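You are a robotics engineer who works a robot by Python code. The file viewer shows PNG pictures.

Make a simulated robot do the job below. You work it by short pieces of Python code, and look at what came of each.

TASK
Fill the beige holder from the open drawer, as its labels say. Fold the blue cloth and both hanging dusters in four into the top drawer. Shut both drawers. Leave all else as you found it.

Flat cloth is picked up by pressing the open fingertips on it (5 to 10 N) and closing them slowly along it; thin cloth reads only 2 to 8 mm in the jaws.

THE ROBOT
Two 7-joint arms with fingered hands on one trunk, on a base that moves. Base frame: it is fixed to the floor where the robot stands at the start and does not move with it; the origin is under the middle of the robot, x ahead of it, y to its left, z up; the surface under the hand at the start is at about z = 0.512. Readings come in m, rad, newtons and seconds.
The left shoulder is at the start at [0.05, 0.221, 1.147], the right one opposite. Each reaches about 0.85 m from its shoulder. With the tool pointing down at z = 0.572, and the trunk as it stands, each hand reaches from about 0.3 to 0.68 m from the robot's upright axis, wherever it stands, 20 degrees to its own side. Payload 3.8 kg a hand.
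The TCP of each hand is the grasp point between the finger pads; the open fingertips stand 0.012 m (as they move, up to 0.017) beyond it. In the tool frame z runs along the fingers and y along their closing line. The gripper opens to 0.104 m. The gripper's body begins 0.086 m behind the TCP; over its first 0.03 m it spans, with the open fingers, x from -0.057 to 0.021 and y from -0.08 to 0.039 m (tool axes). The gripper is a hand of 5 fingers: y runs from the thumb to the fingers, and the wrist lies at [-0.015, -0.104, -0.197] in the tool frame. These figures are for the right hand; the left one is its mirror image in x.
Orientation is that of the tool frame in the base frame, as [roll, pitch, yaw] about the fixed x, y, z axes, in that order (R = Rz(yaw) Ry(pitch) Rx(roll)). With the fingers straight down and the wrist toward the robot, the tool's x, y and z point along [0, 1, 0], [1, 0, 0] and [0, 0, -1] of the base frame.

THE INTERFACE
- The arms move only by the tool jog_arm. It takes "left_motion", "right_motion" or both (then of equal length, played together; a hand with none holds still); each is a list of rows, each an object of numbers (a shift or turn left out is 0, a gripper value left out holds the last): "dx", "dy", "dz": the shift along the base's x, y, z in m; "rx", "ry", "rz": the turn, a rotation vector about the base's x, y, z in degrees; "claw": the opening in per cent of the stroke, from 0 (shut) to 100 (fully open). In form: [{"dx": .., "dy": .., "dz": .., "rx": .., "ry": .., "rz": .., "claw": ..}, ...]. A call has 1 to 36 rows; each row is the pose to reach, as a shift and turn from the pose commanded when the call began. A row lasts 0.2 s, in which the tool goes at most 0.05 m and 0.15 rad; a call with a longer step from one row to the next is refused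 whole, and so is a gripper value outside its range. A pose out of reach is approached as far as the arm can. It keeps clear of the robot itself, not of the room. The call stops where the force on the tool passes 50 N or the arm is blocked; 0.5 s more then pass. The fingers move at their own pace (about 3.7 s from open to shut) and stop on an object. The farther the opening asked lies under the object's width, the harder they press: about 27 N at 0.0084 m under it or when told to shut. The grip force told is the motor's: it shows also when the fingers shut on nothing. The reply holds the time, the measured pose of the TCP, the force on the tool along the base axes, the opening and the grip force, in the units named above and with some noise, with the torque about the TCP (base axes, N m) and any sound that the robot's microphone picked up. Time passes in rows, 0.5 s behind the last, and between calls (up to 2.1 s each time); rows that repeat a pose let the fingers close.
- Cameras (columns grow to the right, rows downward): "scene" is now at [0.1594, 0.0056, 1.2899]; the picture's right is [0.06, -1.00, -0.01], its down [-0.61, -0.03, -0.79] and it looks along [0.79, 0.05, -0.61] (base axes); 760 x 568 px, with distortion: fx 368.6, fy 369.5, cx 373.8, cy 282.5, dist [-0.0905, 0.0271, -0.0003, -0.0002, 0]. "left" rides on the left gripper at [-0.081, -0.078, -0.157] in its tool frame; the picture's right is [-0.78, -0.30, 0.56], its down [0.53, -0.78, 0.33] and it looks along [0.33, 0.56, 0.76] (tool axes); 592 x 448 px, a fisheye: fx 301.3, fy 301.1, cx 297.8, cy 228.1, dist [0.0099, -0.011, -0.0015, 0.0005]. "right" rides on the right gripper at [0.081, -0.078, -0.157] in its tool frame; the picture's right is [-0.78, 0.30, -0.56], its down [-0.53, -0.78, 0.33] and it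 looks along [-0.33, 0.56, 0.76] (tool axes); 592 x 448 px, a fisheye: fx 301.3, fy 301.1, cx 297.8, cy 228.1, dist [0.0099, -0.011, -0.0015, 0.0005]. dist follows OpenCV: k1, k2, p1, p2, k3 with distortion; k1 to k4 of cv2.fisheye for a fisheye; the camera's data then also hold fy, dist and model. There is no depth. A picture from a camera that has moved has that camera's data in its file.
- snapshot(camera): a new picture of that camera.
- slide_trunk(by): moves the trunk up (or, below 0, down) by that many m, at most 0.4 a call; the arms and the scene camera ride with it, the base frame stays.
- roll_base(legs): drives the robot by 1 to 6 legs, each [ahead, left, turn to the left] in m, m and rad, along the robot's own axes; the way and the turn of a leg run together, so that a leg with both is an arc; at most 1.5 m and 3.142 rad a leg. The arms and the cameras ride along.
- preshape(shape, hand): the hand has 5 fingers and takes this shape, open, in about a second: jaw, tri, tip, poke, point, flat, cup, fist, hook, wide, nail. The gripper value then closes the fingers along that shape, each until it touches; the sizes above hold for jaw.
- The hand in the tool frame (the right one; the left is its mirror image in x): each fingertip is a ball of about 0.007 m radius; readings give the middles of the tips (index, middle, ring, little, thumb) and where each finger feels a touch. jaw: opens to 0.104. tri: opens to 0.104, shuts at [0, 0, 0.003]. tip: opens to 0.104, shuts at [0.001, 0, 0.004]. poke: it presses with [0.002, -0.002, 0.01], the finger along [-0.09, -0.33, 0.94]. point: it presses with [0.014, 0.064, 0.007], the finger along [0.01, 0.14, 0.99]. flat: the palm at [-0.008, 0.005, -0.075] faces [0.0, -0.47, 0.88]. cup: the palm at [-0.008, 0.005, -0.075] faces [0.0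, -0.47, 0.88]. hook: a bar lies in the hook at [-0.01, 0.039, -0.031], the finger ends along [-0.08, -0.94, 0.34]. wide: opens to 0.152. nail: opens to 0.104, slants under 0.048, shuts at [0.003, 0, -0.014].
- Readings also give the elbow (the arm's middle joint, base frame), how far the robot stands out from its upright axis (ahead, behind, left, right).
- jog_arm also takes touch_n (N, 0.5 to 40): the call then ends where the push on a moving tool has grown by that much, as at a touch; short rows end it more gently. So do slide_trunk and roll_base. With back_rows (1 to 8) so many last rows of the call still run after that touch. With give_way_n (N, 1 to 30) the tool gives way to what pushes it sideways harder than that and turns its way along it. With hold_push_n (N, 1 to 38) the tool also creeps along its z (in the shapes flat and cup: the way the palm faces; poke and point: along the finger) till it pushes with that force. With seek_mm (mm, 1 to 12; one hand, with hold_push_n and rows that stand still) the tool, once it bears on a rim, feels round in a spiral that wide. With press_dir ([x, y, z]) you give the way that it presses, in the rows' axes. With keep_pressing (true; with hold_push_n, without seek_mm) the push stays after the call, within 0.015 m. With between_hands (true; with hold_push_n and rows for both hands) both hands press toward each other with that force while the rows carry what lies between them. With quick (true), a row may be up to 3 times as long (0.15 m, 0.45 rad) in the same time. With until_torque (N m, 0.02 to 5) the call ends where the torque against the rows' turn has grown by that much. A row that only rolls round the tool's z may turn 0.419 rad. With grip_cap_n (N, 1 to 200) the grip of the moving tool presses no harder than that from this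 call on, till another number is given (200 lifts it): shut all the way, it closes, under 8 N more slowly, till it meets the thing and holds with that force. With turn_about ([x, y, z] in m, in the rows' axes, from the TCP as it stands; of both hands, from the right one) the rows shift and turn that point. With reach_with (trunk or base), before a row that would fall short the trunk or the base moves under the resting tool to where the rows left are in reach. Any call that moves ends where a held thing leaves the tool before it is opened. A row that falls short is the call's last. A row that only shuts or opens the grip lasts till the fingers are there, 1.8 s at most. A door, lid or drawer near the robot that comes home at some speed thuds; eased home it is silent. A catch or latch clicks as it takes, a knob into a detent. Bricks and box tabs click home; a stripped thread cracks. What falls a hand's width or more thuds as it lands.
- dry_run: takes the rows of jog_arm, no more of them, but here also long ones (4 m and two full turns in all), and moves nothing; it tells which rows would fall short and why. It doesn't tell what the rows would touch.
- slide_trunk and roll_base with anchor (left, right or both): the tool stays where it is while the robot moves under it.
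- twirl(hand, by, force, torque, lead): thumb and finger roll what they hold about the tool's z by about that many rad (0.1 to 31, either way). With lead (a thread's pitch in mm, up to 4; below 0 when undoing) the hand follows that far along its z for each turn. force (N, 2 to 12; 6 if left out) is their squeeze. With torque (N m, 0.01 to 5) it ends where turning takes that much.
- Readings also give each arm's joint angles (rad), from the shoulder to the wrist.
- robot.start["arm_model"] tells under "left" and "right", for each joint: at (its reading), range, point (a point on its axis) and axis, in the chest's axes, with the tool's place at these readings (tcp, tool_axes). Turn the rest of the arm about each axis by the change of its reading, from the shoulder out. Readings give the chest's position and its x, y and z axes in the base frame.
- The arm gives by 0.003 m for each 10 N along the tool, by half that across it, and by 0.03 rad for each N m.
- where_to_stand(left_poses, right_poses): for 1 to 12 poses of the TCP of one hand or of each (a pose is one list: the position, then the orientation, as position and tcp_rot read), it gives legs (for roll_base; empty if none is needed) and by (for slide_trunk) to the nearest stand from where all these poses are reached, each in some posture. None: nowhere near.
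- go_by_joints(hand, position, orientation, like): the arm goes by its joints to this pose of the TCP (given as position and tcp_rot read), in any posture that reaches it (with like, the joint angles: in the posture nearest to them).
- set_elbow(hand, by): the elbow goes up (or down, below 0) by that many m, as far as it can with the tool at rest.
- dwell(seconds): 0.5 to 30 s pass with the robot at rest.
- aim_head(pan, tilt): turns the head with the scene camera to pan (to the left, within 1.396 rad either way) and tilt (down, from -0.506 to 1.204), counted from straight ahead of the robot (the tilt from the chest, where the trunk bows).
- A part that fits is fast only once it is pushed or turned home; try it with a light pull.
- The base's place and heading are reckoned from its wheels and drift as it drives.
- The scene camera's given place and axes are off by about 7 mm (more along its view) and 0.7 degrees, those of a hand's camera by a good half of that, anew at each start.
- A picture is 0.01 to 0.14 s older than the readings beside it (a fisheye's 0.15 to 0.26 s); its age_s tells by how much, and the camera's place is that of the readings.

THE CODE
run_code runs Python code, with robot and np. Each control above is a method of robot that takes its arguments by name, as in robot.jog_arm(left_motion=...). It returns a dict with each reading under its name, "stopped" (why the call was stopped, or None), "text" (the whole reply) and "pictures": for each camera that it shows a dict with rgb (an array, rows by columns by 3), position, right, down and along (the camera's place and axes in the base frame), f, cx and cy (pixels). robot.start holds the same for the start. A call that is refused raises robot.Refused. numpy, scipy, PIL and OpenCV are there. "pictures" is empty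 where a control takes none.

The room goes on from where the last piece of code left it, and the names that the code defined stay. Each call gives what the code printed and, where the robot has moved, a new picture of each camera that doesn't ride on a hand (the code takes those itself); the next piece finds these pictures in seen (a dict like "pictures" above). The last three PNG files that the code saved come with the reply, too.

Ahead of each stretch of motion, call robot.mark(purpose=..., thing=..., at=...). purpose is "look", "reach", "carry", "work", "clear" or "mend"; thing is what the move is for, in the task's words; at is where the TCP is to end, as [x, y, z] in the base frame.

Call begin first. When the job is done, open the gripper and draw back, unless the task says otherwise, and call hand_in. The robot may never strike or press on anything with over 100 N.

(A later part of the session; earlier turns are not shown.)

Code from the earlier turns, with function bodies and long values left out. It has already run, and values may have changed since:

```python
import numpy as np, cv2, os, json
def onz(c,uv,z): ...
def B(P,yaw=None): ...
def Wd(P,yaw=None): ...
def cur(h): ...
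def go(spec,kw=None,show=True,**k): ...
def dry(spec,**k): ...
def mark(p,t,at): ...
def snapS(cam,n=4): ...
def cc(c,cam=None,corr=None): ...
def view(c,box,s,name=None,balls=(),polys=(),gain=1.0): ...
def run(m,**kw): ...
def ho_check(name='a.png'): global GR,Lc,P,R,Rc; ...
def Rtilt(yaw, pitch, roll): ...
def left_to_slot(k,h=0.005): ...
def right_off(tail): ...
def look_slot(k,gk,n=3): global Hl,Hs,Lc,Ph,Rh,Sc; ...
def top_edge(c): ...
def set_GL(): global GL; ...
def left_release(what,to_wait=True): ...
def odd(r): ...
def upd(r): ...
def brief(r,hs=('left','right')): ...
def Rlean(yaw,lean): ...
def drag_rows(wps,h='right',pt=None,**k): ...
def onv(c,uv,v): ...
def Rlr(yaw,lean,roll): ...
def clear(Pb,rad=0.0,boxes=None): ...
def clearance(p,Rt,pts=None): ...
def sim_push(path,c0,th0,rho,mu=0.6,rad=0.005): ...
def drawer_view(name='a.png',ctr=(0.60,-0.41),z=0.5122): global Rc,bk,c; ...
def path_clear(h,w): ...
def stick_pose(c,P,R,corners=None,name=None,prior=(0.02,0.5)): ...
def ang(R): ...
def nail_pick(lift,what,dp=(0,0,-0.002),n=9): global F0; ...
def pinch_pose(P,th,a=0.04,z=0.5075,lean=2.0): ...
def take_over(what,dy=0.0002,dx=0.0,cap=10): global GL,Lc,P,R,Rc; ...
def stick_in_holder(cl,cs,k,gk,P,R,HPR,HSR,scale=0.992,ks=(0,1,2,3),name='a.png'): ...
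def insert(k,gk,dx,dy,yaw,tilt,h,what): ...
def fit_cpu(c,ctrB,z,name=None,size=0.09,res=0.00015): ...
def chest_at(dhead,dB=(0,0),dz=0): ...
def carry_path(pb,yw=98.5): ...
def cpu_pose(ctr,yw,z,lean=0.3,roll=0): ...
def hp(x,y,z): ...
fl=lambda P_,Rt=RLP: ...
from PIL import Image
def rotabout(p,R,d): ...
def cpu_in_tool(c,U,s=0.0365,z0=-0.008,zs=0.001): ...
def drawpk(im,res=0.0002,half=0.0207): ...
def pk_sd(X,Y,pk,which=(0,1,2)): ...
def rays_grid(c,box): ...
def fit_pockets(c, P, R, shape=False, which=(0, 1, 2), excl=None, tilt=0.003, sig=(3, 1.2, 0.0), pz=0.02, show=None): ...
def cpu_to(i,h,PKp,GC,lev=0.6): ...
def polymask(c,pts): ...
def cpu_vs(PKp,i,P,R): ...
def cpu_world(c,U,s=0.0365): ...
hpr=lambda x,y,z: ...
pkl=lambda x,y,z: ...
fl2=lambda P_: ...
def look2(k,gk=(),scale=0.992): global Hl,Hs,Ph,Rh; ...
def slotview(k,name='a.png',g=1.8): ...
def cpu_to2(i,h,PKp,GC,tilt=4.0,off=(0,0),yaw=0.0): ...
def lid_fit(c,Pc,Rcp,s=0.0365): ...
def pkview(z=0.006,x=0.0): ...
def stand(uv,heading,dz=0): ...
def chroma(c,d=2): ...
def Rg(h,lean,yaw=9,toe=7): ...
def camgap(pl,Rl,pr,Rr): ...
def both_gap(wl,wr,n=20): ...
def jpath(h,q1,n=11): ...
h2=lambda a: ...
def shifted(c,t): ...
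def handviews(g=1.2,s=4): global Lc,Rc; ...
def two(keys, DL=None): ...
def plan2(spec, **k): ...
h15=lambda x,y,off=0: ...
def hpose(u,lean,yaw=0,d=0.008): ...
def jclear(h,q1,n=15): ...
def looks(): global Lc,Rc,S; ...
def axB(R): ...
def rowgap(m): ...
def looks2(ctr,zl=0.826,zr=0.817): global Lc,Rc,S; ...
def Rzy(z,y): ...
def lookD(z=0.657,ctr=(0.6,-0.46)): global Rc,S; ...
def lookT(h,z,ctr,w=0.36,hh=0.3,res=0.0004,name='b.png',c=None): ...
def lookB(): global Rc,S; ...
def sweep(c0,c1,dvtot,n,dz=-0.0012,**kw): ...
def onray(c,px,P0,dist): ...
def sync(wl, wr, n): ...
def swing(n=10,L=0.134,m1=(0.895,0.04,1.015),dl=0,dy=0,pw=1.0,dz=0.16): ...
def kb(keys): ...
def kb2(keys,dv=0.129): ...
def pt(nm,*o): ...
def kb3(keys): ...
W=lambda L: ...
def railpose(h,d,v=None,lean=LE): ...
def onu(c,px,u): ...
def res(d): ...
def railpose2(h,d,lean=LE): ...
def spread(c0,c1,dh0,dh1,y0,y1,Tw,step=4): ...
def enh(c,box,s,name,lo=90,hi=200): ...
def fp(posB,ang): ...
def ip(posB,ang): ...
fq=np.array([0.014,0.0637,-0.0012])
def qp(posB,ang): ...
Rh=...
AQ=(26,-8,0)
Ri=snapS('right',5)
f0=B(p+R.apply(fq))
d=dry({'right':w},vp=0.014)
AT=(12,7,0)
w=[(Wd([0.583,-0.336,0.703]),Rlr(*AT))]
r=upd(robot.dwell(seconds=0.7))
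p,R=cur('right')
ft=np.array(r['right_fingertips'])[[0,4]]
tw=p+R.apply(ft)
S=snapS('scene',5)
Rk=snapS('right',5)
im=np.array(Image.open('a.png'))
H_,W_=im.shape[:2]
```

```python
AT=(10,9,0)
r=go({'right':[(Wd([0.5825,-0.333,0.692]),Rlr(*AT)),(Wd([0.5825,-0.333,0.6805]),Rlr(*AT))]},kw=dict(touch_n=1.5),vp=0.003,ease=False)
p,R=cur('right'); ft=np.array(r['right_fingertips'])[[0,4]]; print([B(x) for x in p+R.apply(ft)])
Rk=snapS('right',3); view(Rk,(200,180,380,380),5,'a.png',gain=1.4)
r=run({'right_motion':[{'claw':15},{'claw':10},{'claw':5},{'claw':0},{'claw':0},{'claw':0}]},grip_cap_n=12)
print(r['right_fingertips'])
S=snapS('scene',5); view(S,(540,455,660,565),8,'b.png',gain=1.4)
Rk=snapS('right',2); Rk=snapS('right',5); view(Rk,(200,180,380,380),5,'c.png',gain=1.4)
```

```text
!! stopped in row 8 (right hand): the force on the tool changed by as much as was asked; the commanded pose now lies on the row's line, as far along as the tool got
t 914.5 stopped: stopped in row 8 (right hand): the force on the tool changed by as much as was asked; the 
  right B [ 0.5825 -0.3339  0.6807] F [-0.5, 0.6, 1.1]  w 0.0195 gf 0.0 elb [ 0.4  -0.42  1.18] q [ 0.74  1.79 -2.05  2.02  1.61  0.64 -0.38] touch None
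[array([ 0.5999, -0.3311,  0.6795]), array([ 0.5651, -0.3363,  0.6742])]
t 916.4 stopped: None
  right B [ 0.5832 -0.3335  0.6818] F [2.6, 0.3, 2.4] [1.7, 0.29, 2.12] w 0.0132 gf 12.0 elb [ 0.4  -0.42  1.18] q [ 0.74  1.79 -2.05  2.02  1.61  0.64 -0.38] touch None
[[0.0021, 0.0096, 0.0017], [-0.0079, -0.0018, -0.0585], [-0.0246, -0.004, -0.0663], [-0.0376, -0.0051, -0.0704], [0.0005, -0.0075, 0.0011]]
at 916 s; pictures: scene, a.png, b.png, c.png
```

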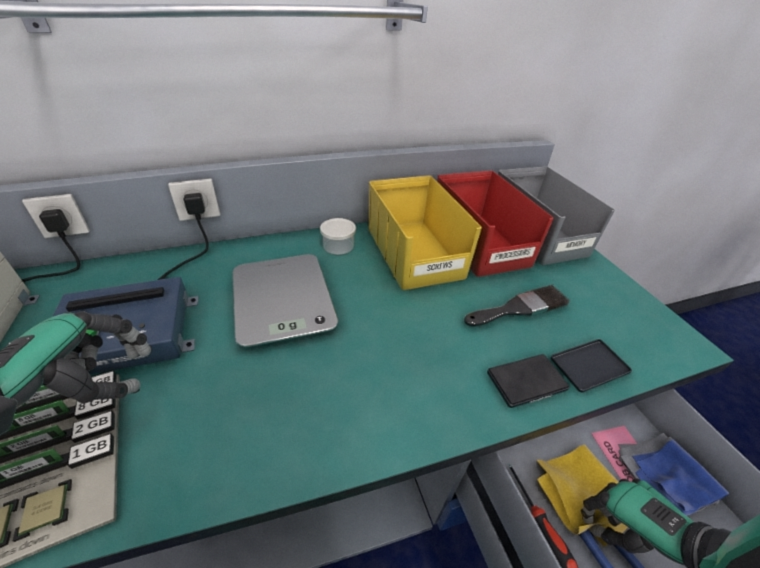

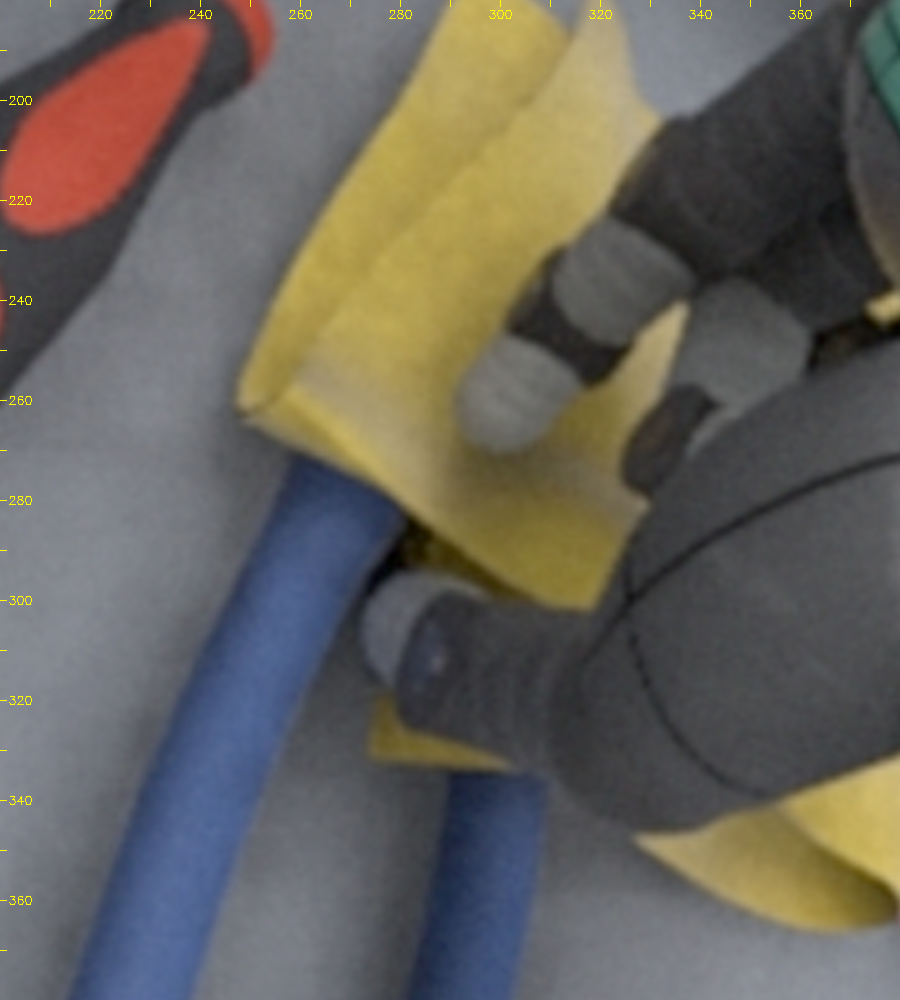

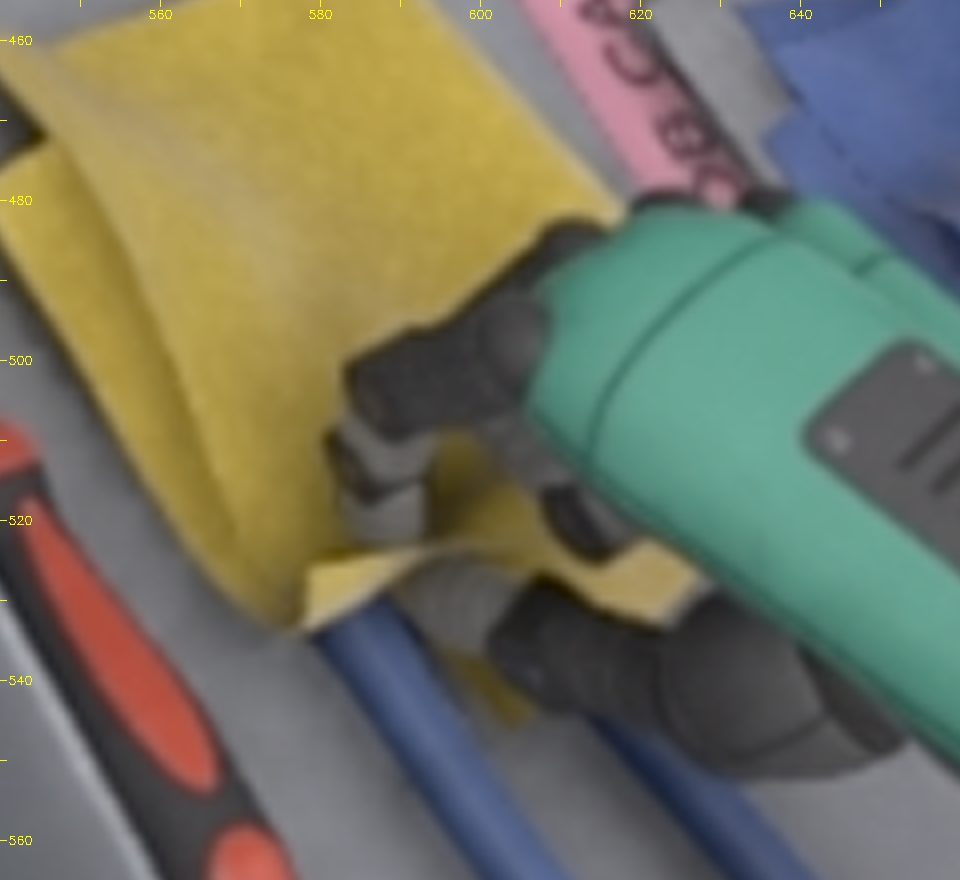

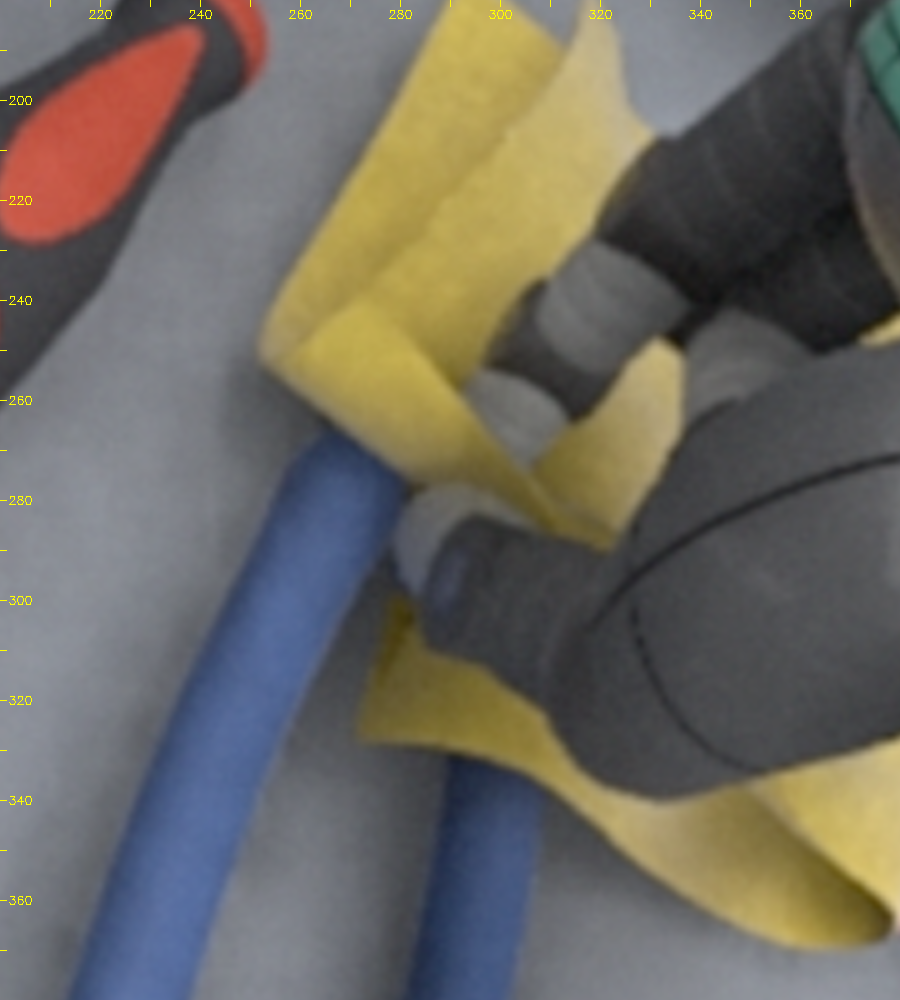

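```python
r=go({'right':[(Wd([0.582,-0.334,0.693]),Rlr(*AT))]},kw=dict(touch_n=5),vp=0.004,ease=False)
print(r['right_fingertips'])
S=snapS('scene',5); view(S,(520,425,660,565),7,'b.png',gain=1.4)
Rk=snapS('right',2); Rk=snapS('right',5); view(Rk,(170,150,400,410),4,'c.png',gain=1.4)
```

```text
t 917.4 stopped: None
  right B [ 0.5809 -0.3336  0.6923] F [-0.2, 0.3, -0.1]  w 0.013 gf 12.6 elb [ 0.4  -0.42  1.19] q [ 0.74  1.84 -2.04  2.05  1.58  0.61 -0.36] touch None
[[0.0023, 0.0075, 0.0012], [-0.0079, -0.0018, -0.0585], [-0.0246, -0.004, -0.0663], [-0.0376, -0.0051, -0.0704], [0.0007, -0.0057, 0.0006]]
at 919 s; pictures: scene, b.png, c.png
```

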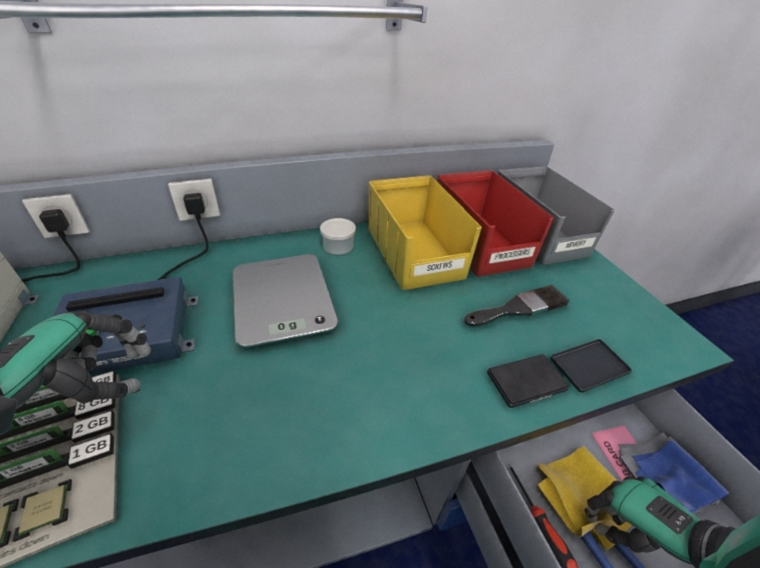

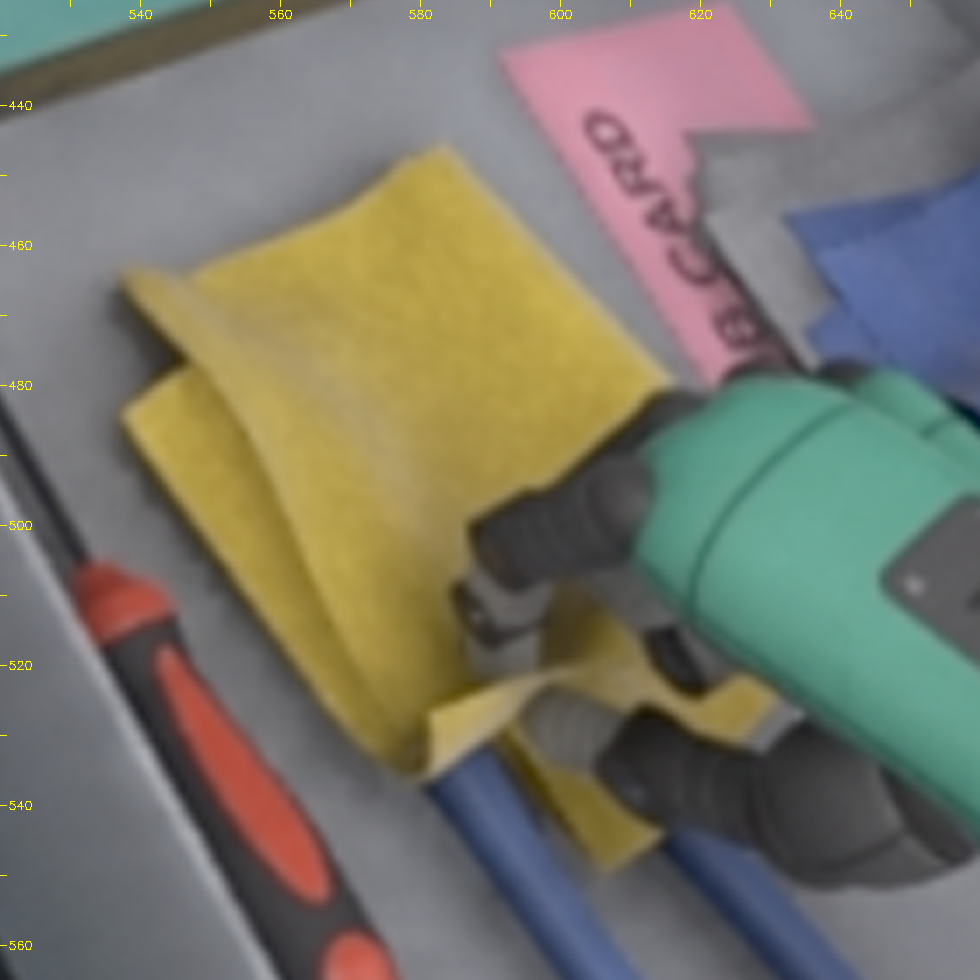

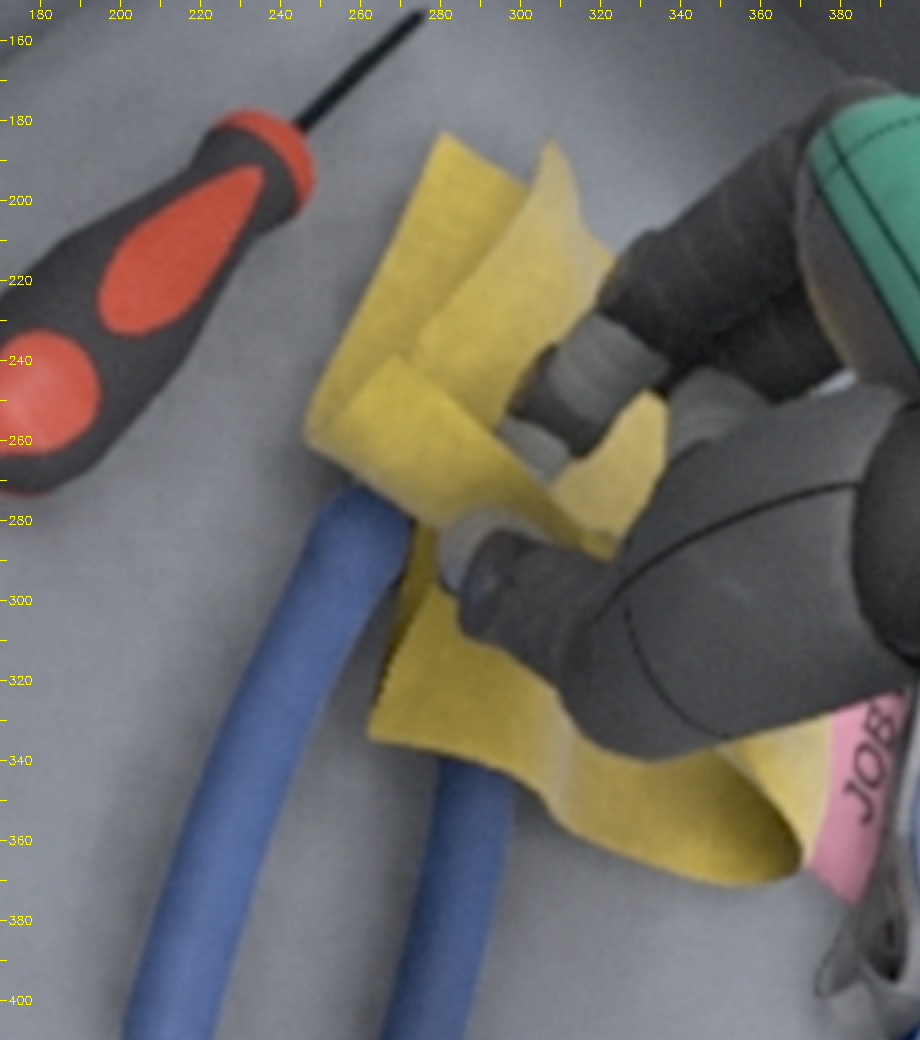

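```python
AT2=(19,9,0)
mark('mend','yellow duster (top half shifted)',Wd([0.573,-0.358,0.692]))
r=go({'right':[(Wd([0.576,-0.346,0.695]),Rlr(15,9,0)),(Wd([0.573,-0.358,0.693]),Rlr(*AT2))]},kw=dict(touch_n=4),vp=0.004,ease=False)
S=snapS('scene',5); view(S,(520,425,660,565),7,'b.png',gain=1.4)
Rk=snapS('right',2); Rk=snapS('right',5); view(Rk,(170,150,400,410),4,'c.png',gain=1.4)
c_=lookT('right',0.672,(0.61,-0.36),w=0.26,hh=0.26,res=0.00028,name='a.png',c=Rk)
```

```text
t 921.0 stopped: None
  right B [ 0.5734 -0.3586  0.6931] F [0.0, 0.1, -0.4]  w 0.013 gf 11.6 elb [ 0.4  -0.42  1.2 ] q [ 0.67  1.85 -1.96  1.94  1.22  0.61 -0.1 ] touch None
at 921 s; pictures: scene, b.png, c.png, a.png
```

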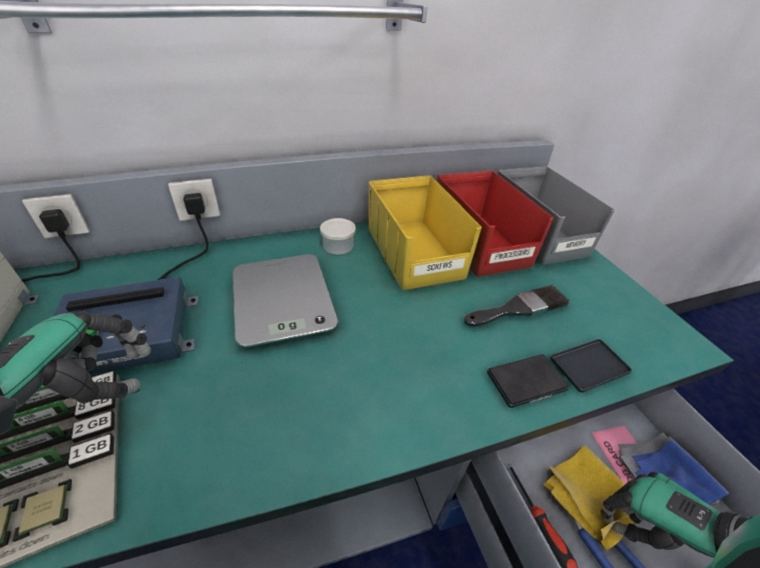

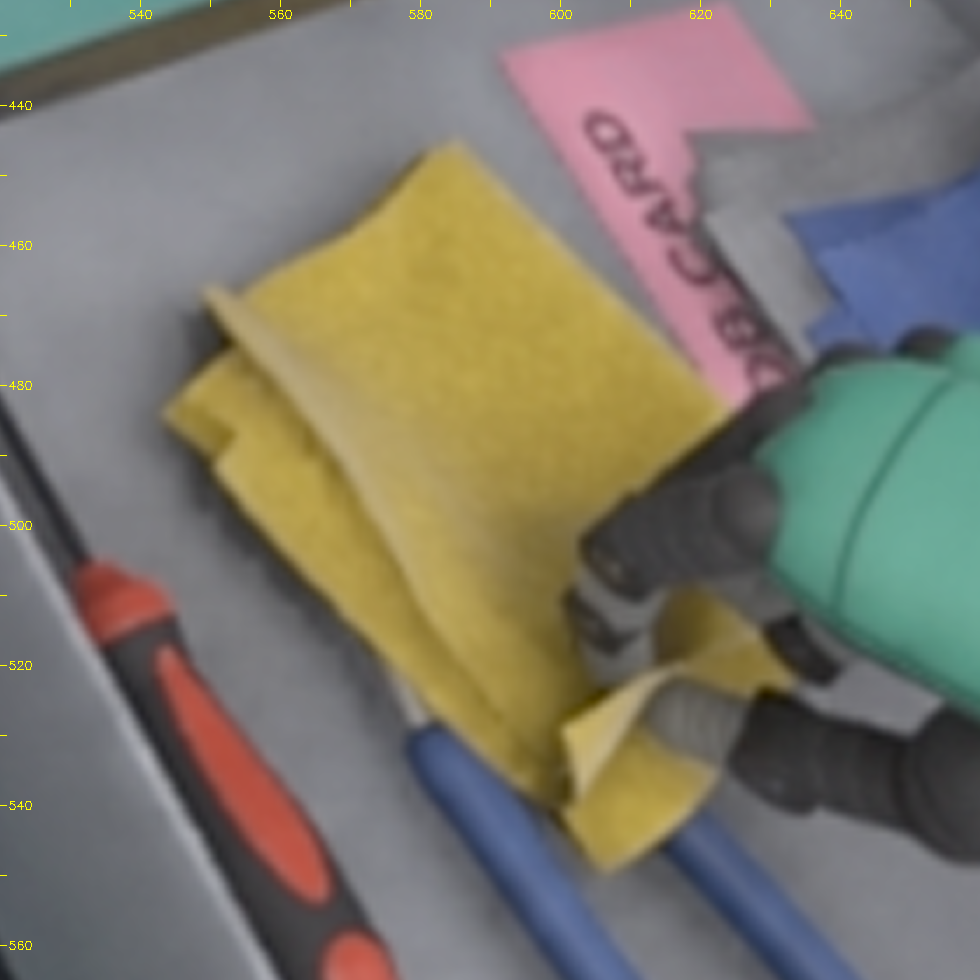

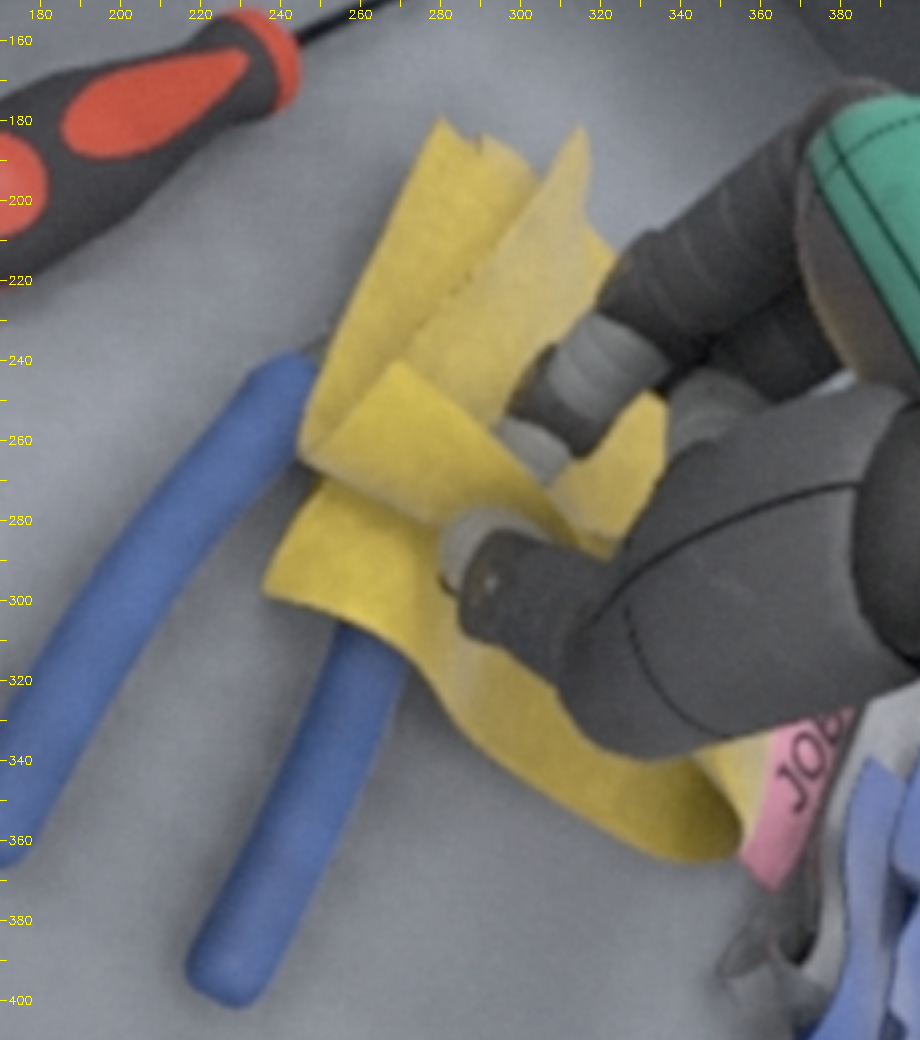

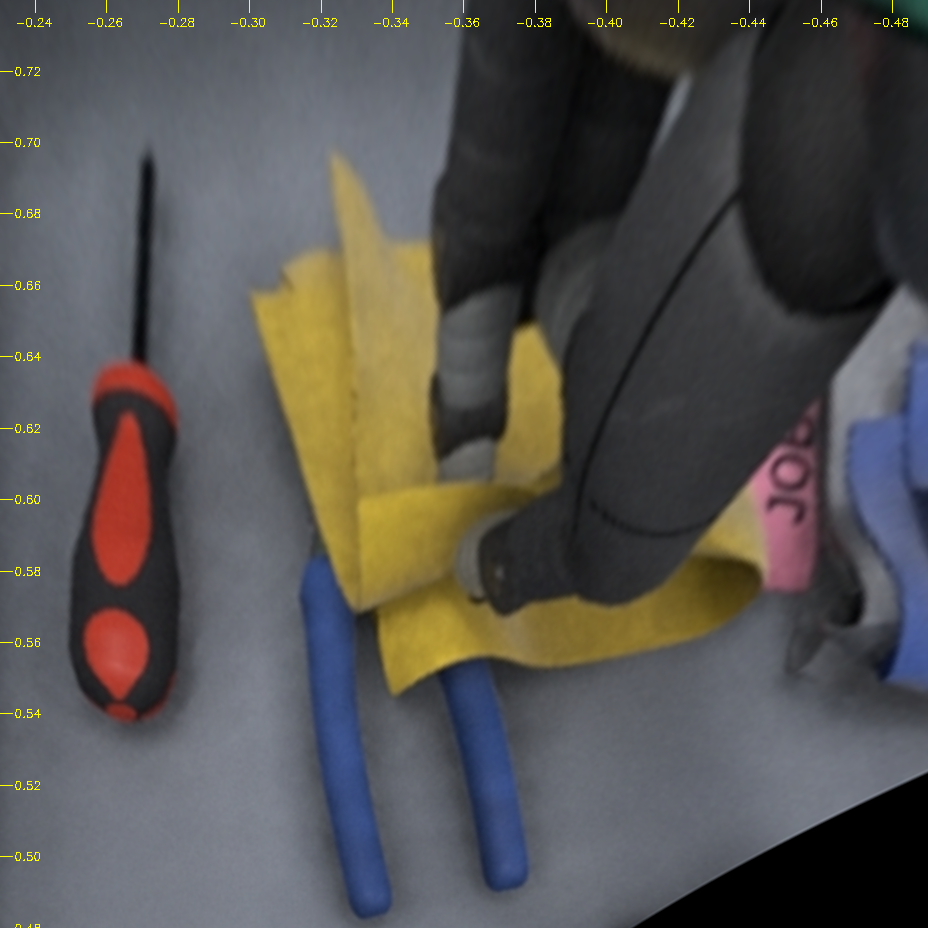

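```python
p0,R0=cur('right'); Iw=p0+R0.apply([0,0.008,0.003]); rows=[]
for i in range(1,9):
    f=i/8; c=40*f; y=0.008+0.052*c/100; Ri_=Rlr(19,9-7*f,0); pi=Iw+np.array([0,0,0.003*f])-Ri_.apply([0,y,0.003]); rv=np.degrees((Ri_*R0.inv()).as_rotvec())
    rows.append(dict(zip(['dx','dy','dz','rx','ry','rz','claw'],[round(float(z),5) for z in np.r_[pi-p0,rv,c]])))
mark('clear','yellow duster',pi)
r=run({'right_motion':rows})
if r['stopped']: print(r['stopped'])
S=snapS('scene',2); S=snapS('scene',5); view(S,(520,425,660,565),7,'b.png',gain=1.4)
Rk=snapS('right',2); Rk=snapS('right',5); view(Rk,(170,130,400,390),4,'c.png',gain=1.4)
```

```text
t 923.0 stopped: None
  right B [ 0.5542 -0.3645  0.6962] F [0.3, -0.3, -0.3]  w 0.0412 gf 0.0 elb [ 0.39 -0.42  1.21] q [ 0.64  1.91 -1.91  1.99  1.19  0.46 -0.06] touch None
at 923 s; pictures: scene, b.png, c.png
```

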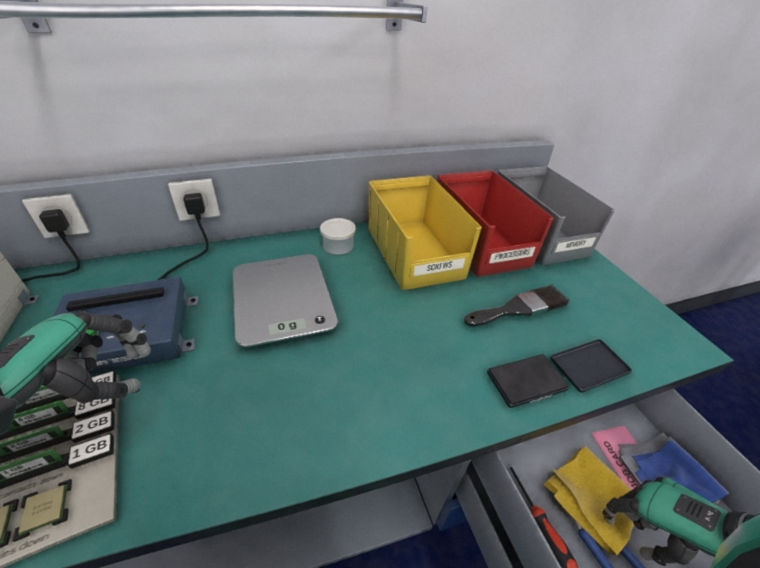

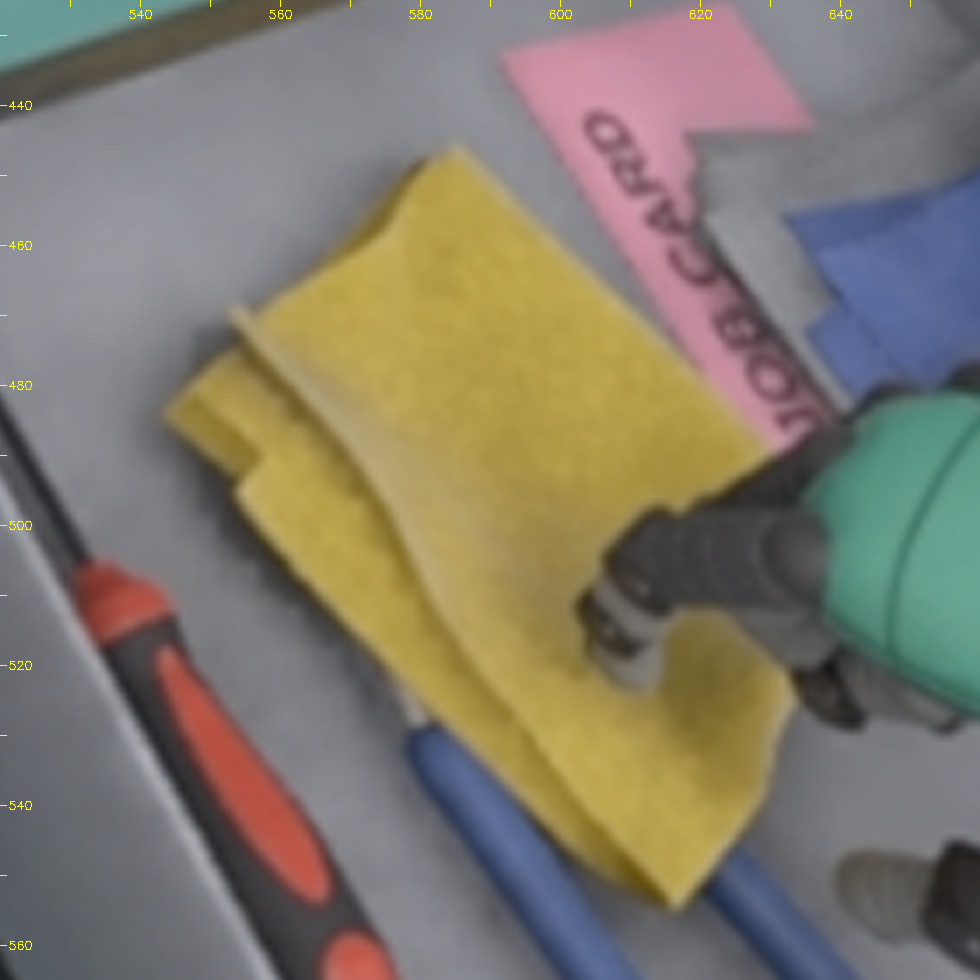

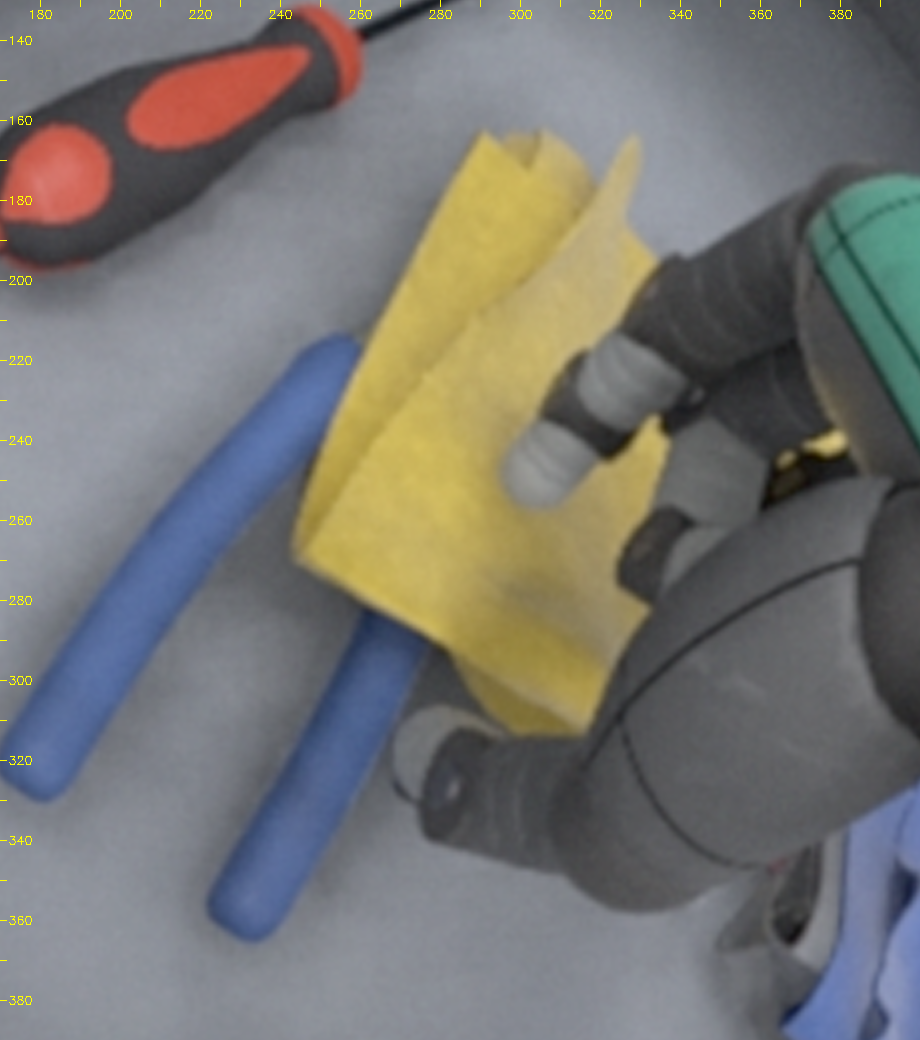

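```python
w=[(Wd([0.554,-0.364,0.725]),Rlr(19,2,0)),(Wd([0.535,-0.365,0.80]),Rlr(17,2,0)),(Wd([0.47,-0.375,0.855]),Rlr(14,4,0))]
d=dry({'right':w},vp=0.025)
if d['text'].startswith('every row'):
    mark('clear','yellow duster',w[-1][0])
    r=go({'right':w},vp=0.025)
    S=snapS('scene',2); S=snapS('scene',6); view(S,(500,400,760,568),5,'b.png',gain=1.4)
    Rm=snapS('right',2); Rm=snapS('right',6)
    Image.fromarray(cv2.resize(cc(Rm)['rgb'],None,fx=2,fy=2,interpolation=cv2.INTER_CUBIC)).save('c.png')
    c_=lookT('scene',0.668,(0.62,-0.43),w=0.42,hh=0.26,res=0.00035,name='a.png',c=S)
```

```text
9 rows: every row is in reach
right fingertips at the last pose, as now bent (base frame): [[0.558, -0.268, 0.853], [0.53, -0.291, 0.902], [0.533, -0.307, 0.909], [0.537, -0.317, 0.916], [0.507, -0.291, 0.85]]
t 925.2 stopped: None
  right B [ 0.4702 -0.3755  0.8548] F [0.2, -0.1, 0.1]  w 0.0414 gf 0.0 elb [ 0.37 -0.33  1.36] q [ 0.37  2.48 -1.91  2.28  0.89  0.79  0.24] touch None
at 925 s; pictures: scene, b.png, c.png, a.png
```

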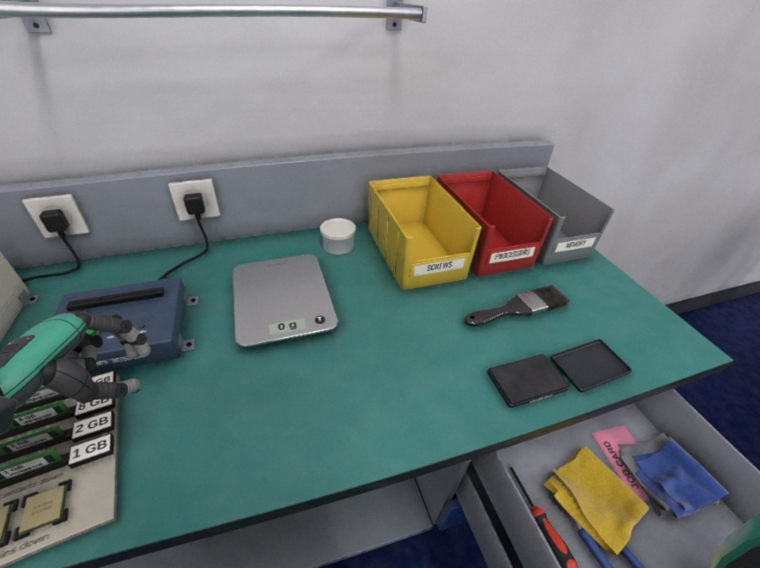

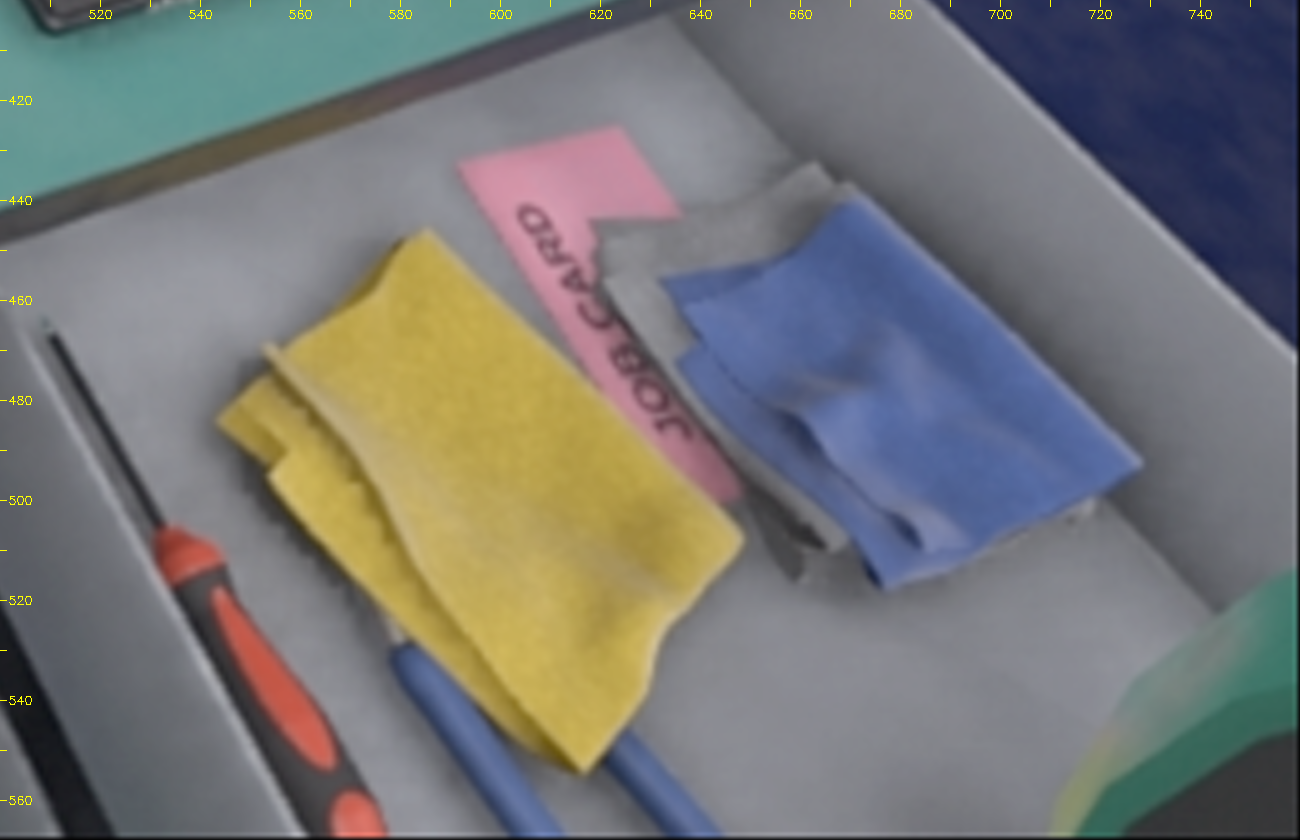

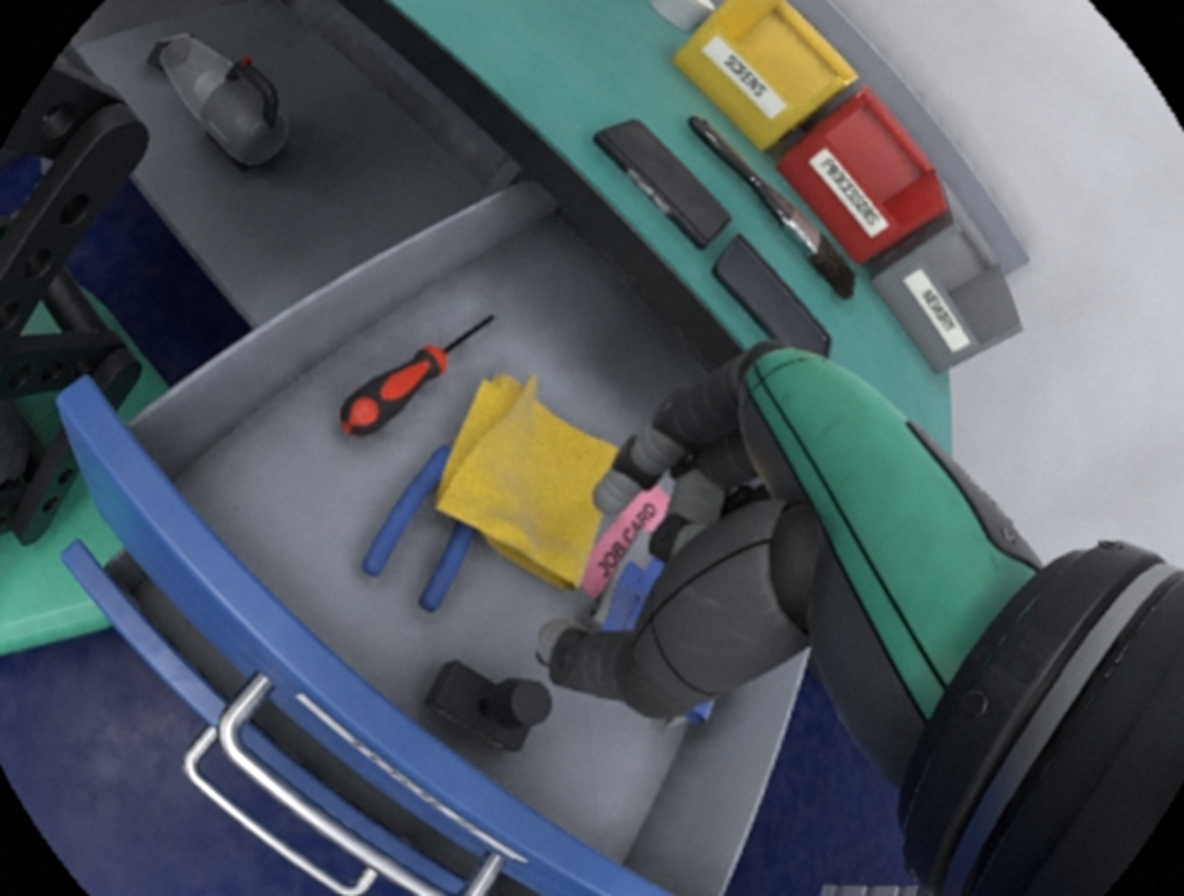

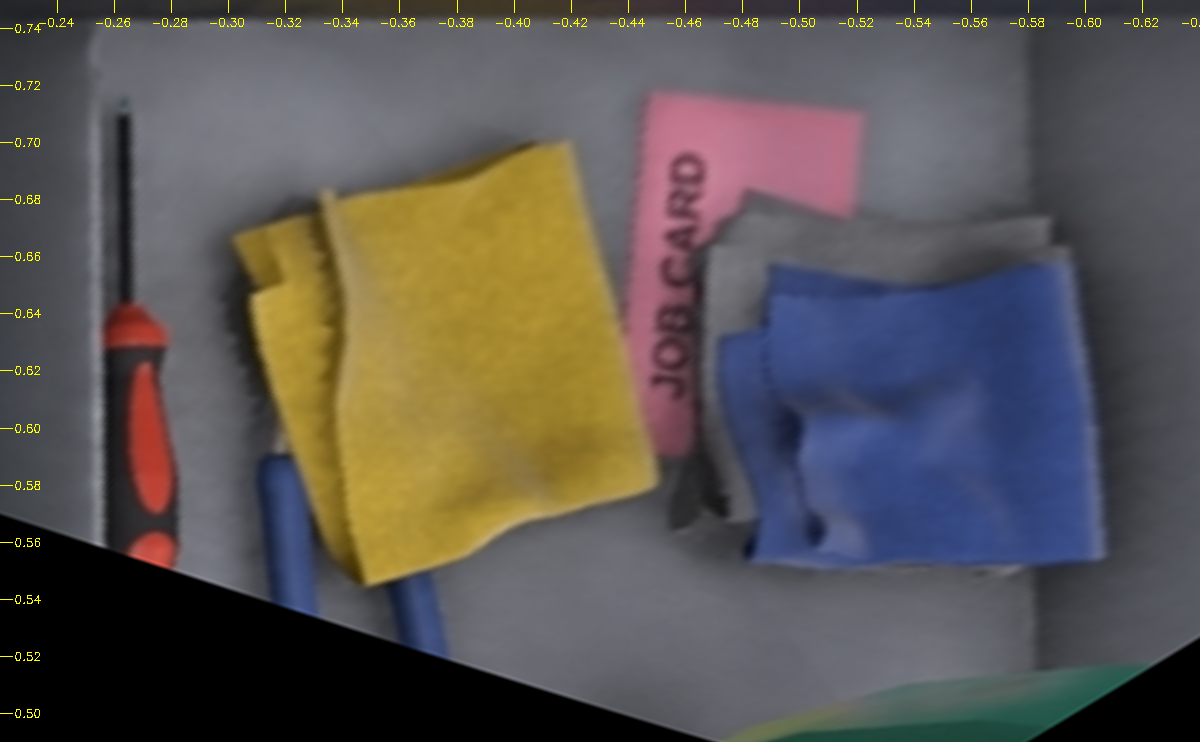

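```python
view(Rm,(170,160,330,320),6,'a.png',gain=1.5)
pt('L4 corner',(Rk,(328.5,163)),(Rm,(267,187)))
pt('L4 corner S',(S,(553,468.5)),(Rm,(267,187)))
pt('L3 corner',(Rk,(291,162.5)),(Rm,(242,189.5)))
pt('L3 corner S',(S,(553.5,495)),(Rm,(242,189.5)))
pt('near-left',(Rk,(243,269)),(Rm,(219,254)))
pt('near-left S',(S,(616.5,554)),(Rm,(219,254)))
pt('near-right S',(S,(648.5,507)),(Rm,(290,293)))
for nm,c,pxs in (('now',Rm,((184,283),(213,301))),):
    a_,b_=[B(onz(c,q,0.665)) for q in pxs]; print(nm,a_,b_)
c_=lookT('right',0.666,(0.59,-0.37),w=0.30,hh=0.30,res=0.0003,name='b.png',c=Rm)
```

```text
L4 corner [ 0.6787 -0.3219  0.6847] [0.0005, 0.0005]
L4 corner S [ 0.6796 -0.3229  0.6845] [0.0008, 0.0008]
L3 corner [ 0.6477 -0.2995  0.6766] [0.0002, 0.0002]
L3 corner S [ 0.6442 -0.2998  0.6811] [0.0004, 0.0004]
near-left [ 0.5523 -0.3377  0.6642] [0.0011, 0.0011]
near-left S [ 0.5444 -0.3375  0.6829] [0.0013, 0.0013]
near-right S [ 0.58   -0.4456  0.6722] [0.0008, 0.0008]
now [ 0.4914 -0.3291  0.665 ] [ 0.4995 -0.3695  0.665 ]
at 925 s; pictures: a.png, b.png
```

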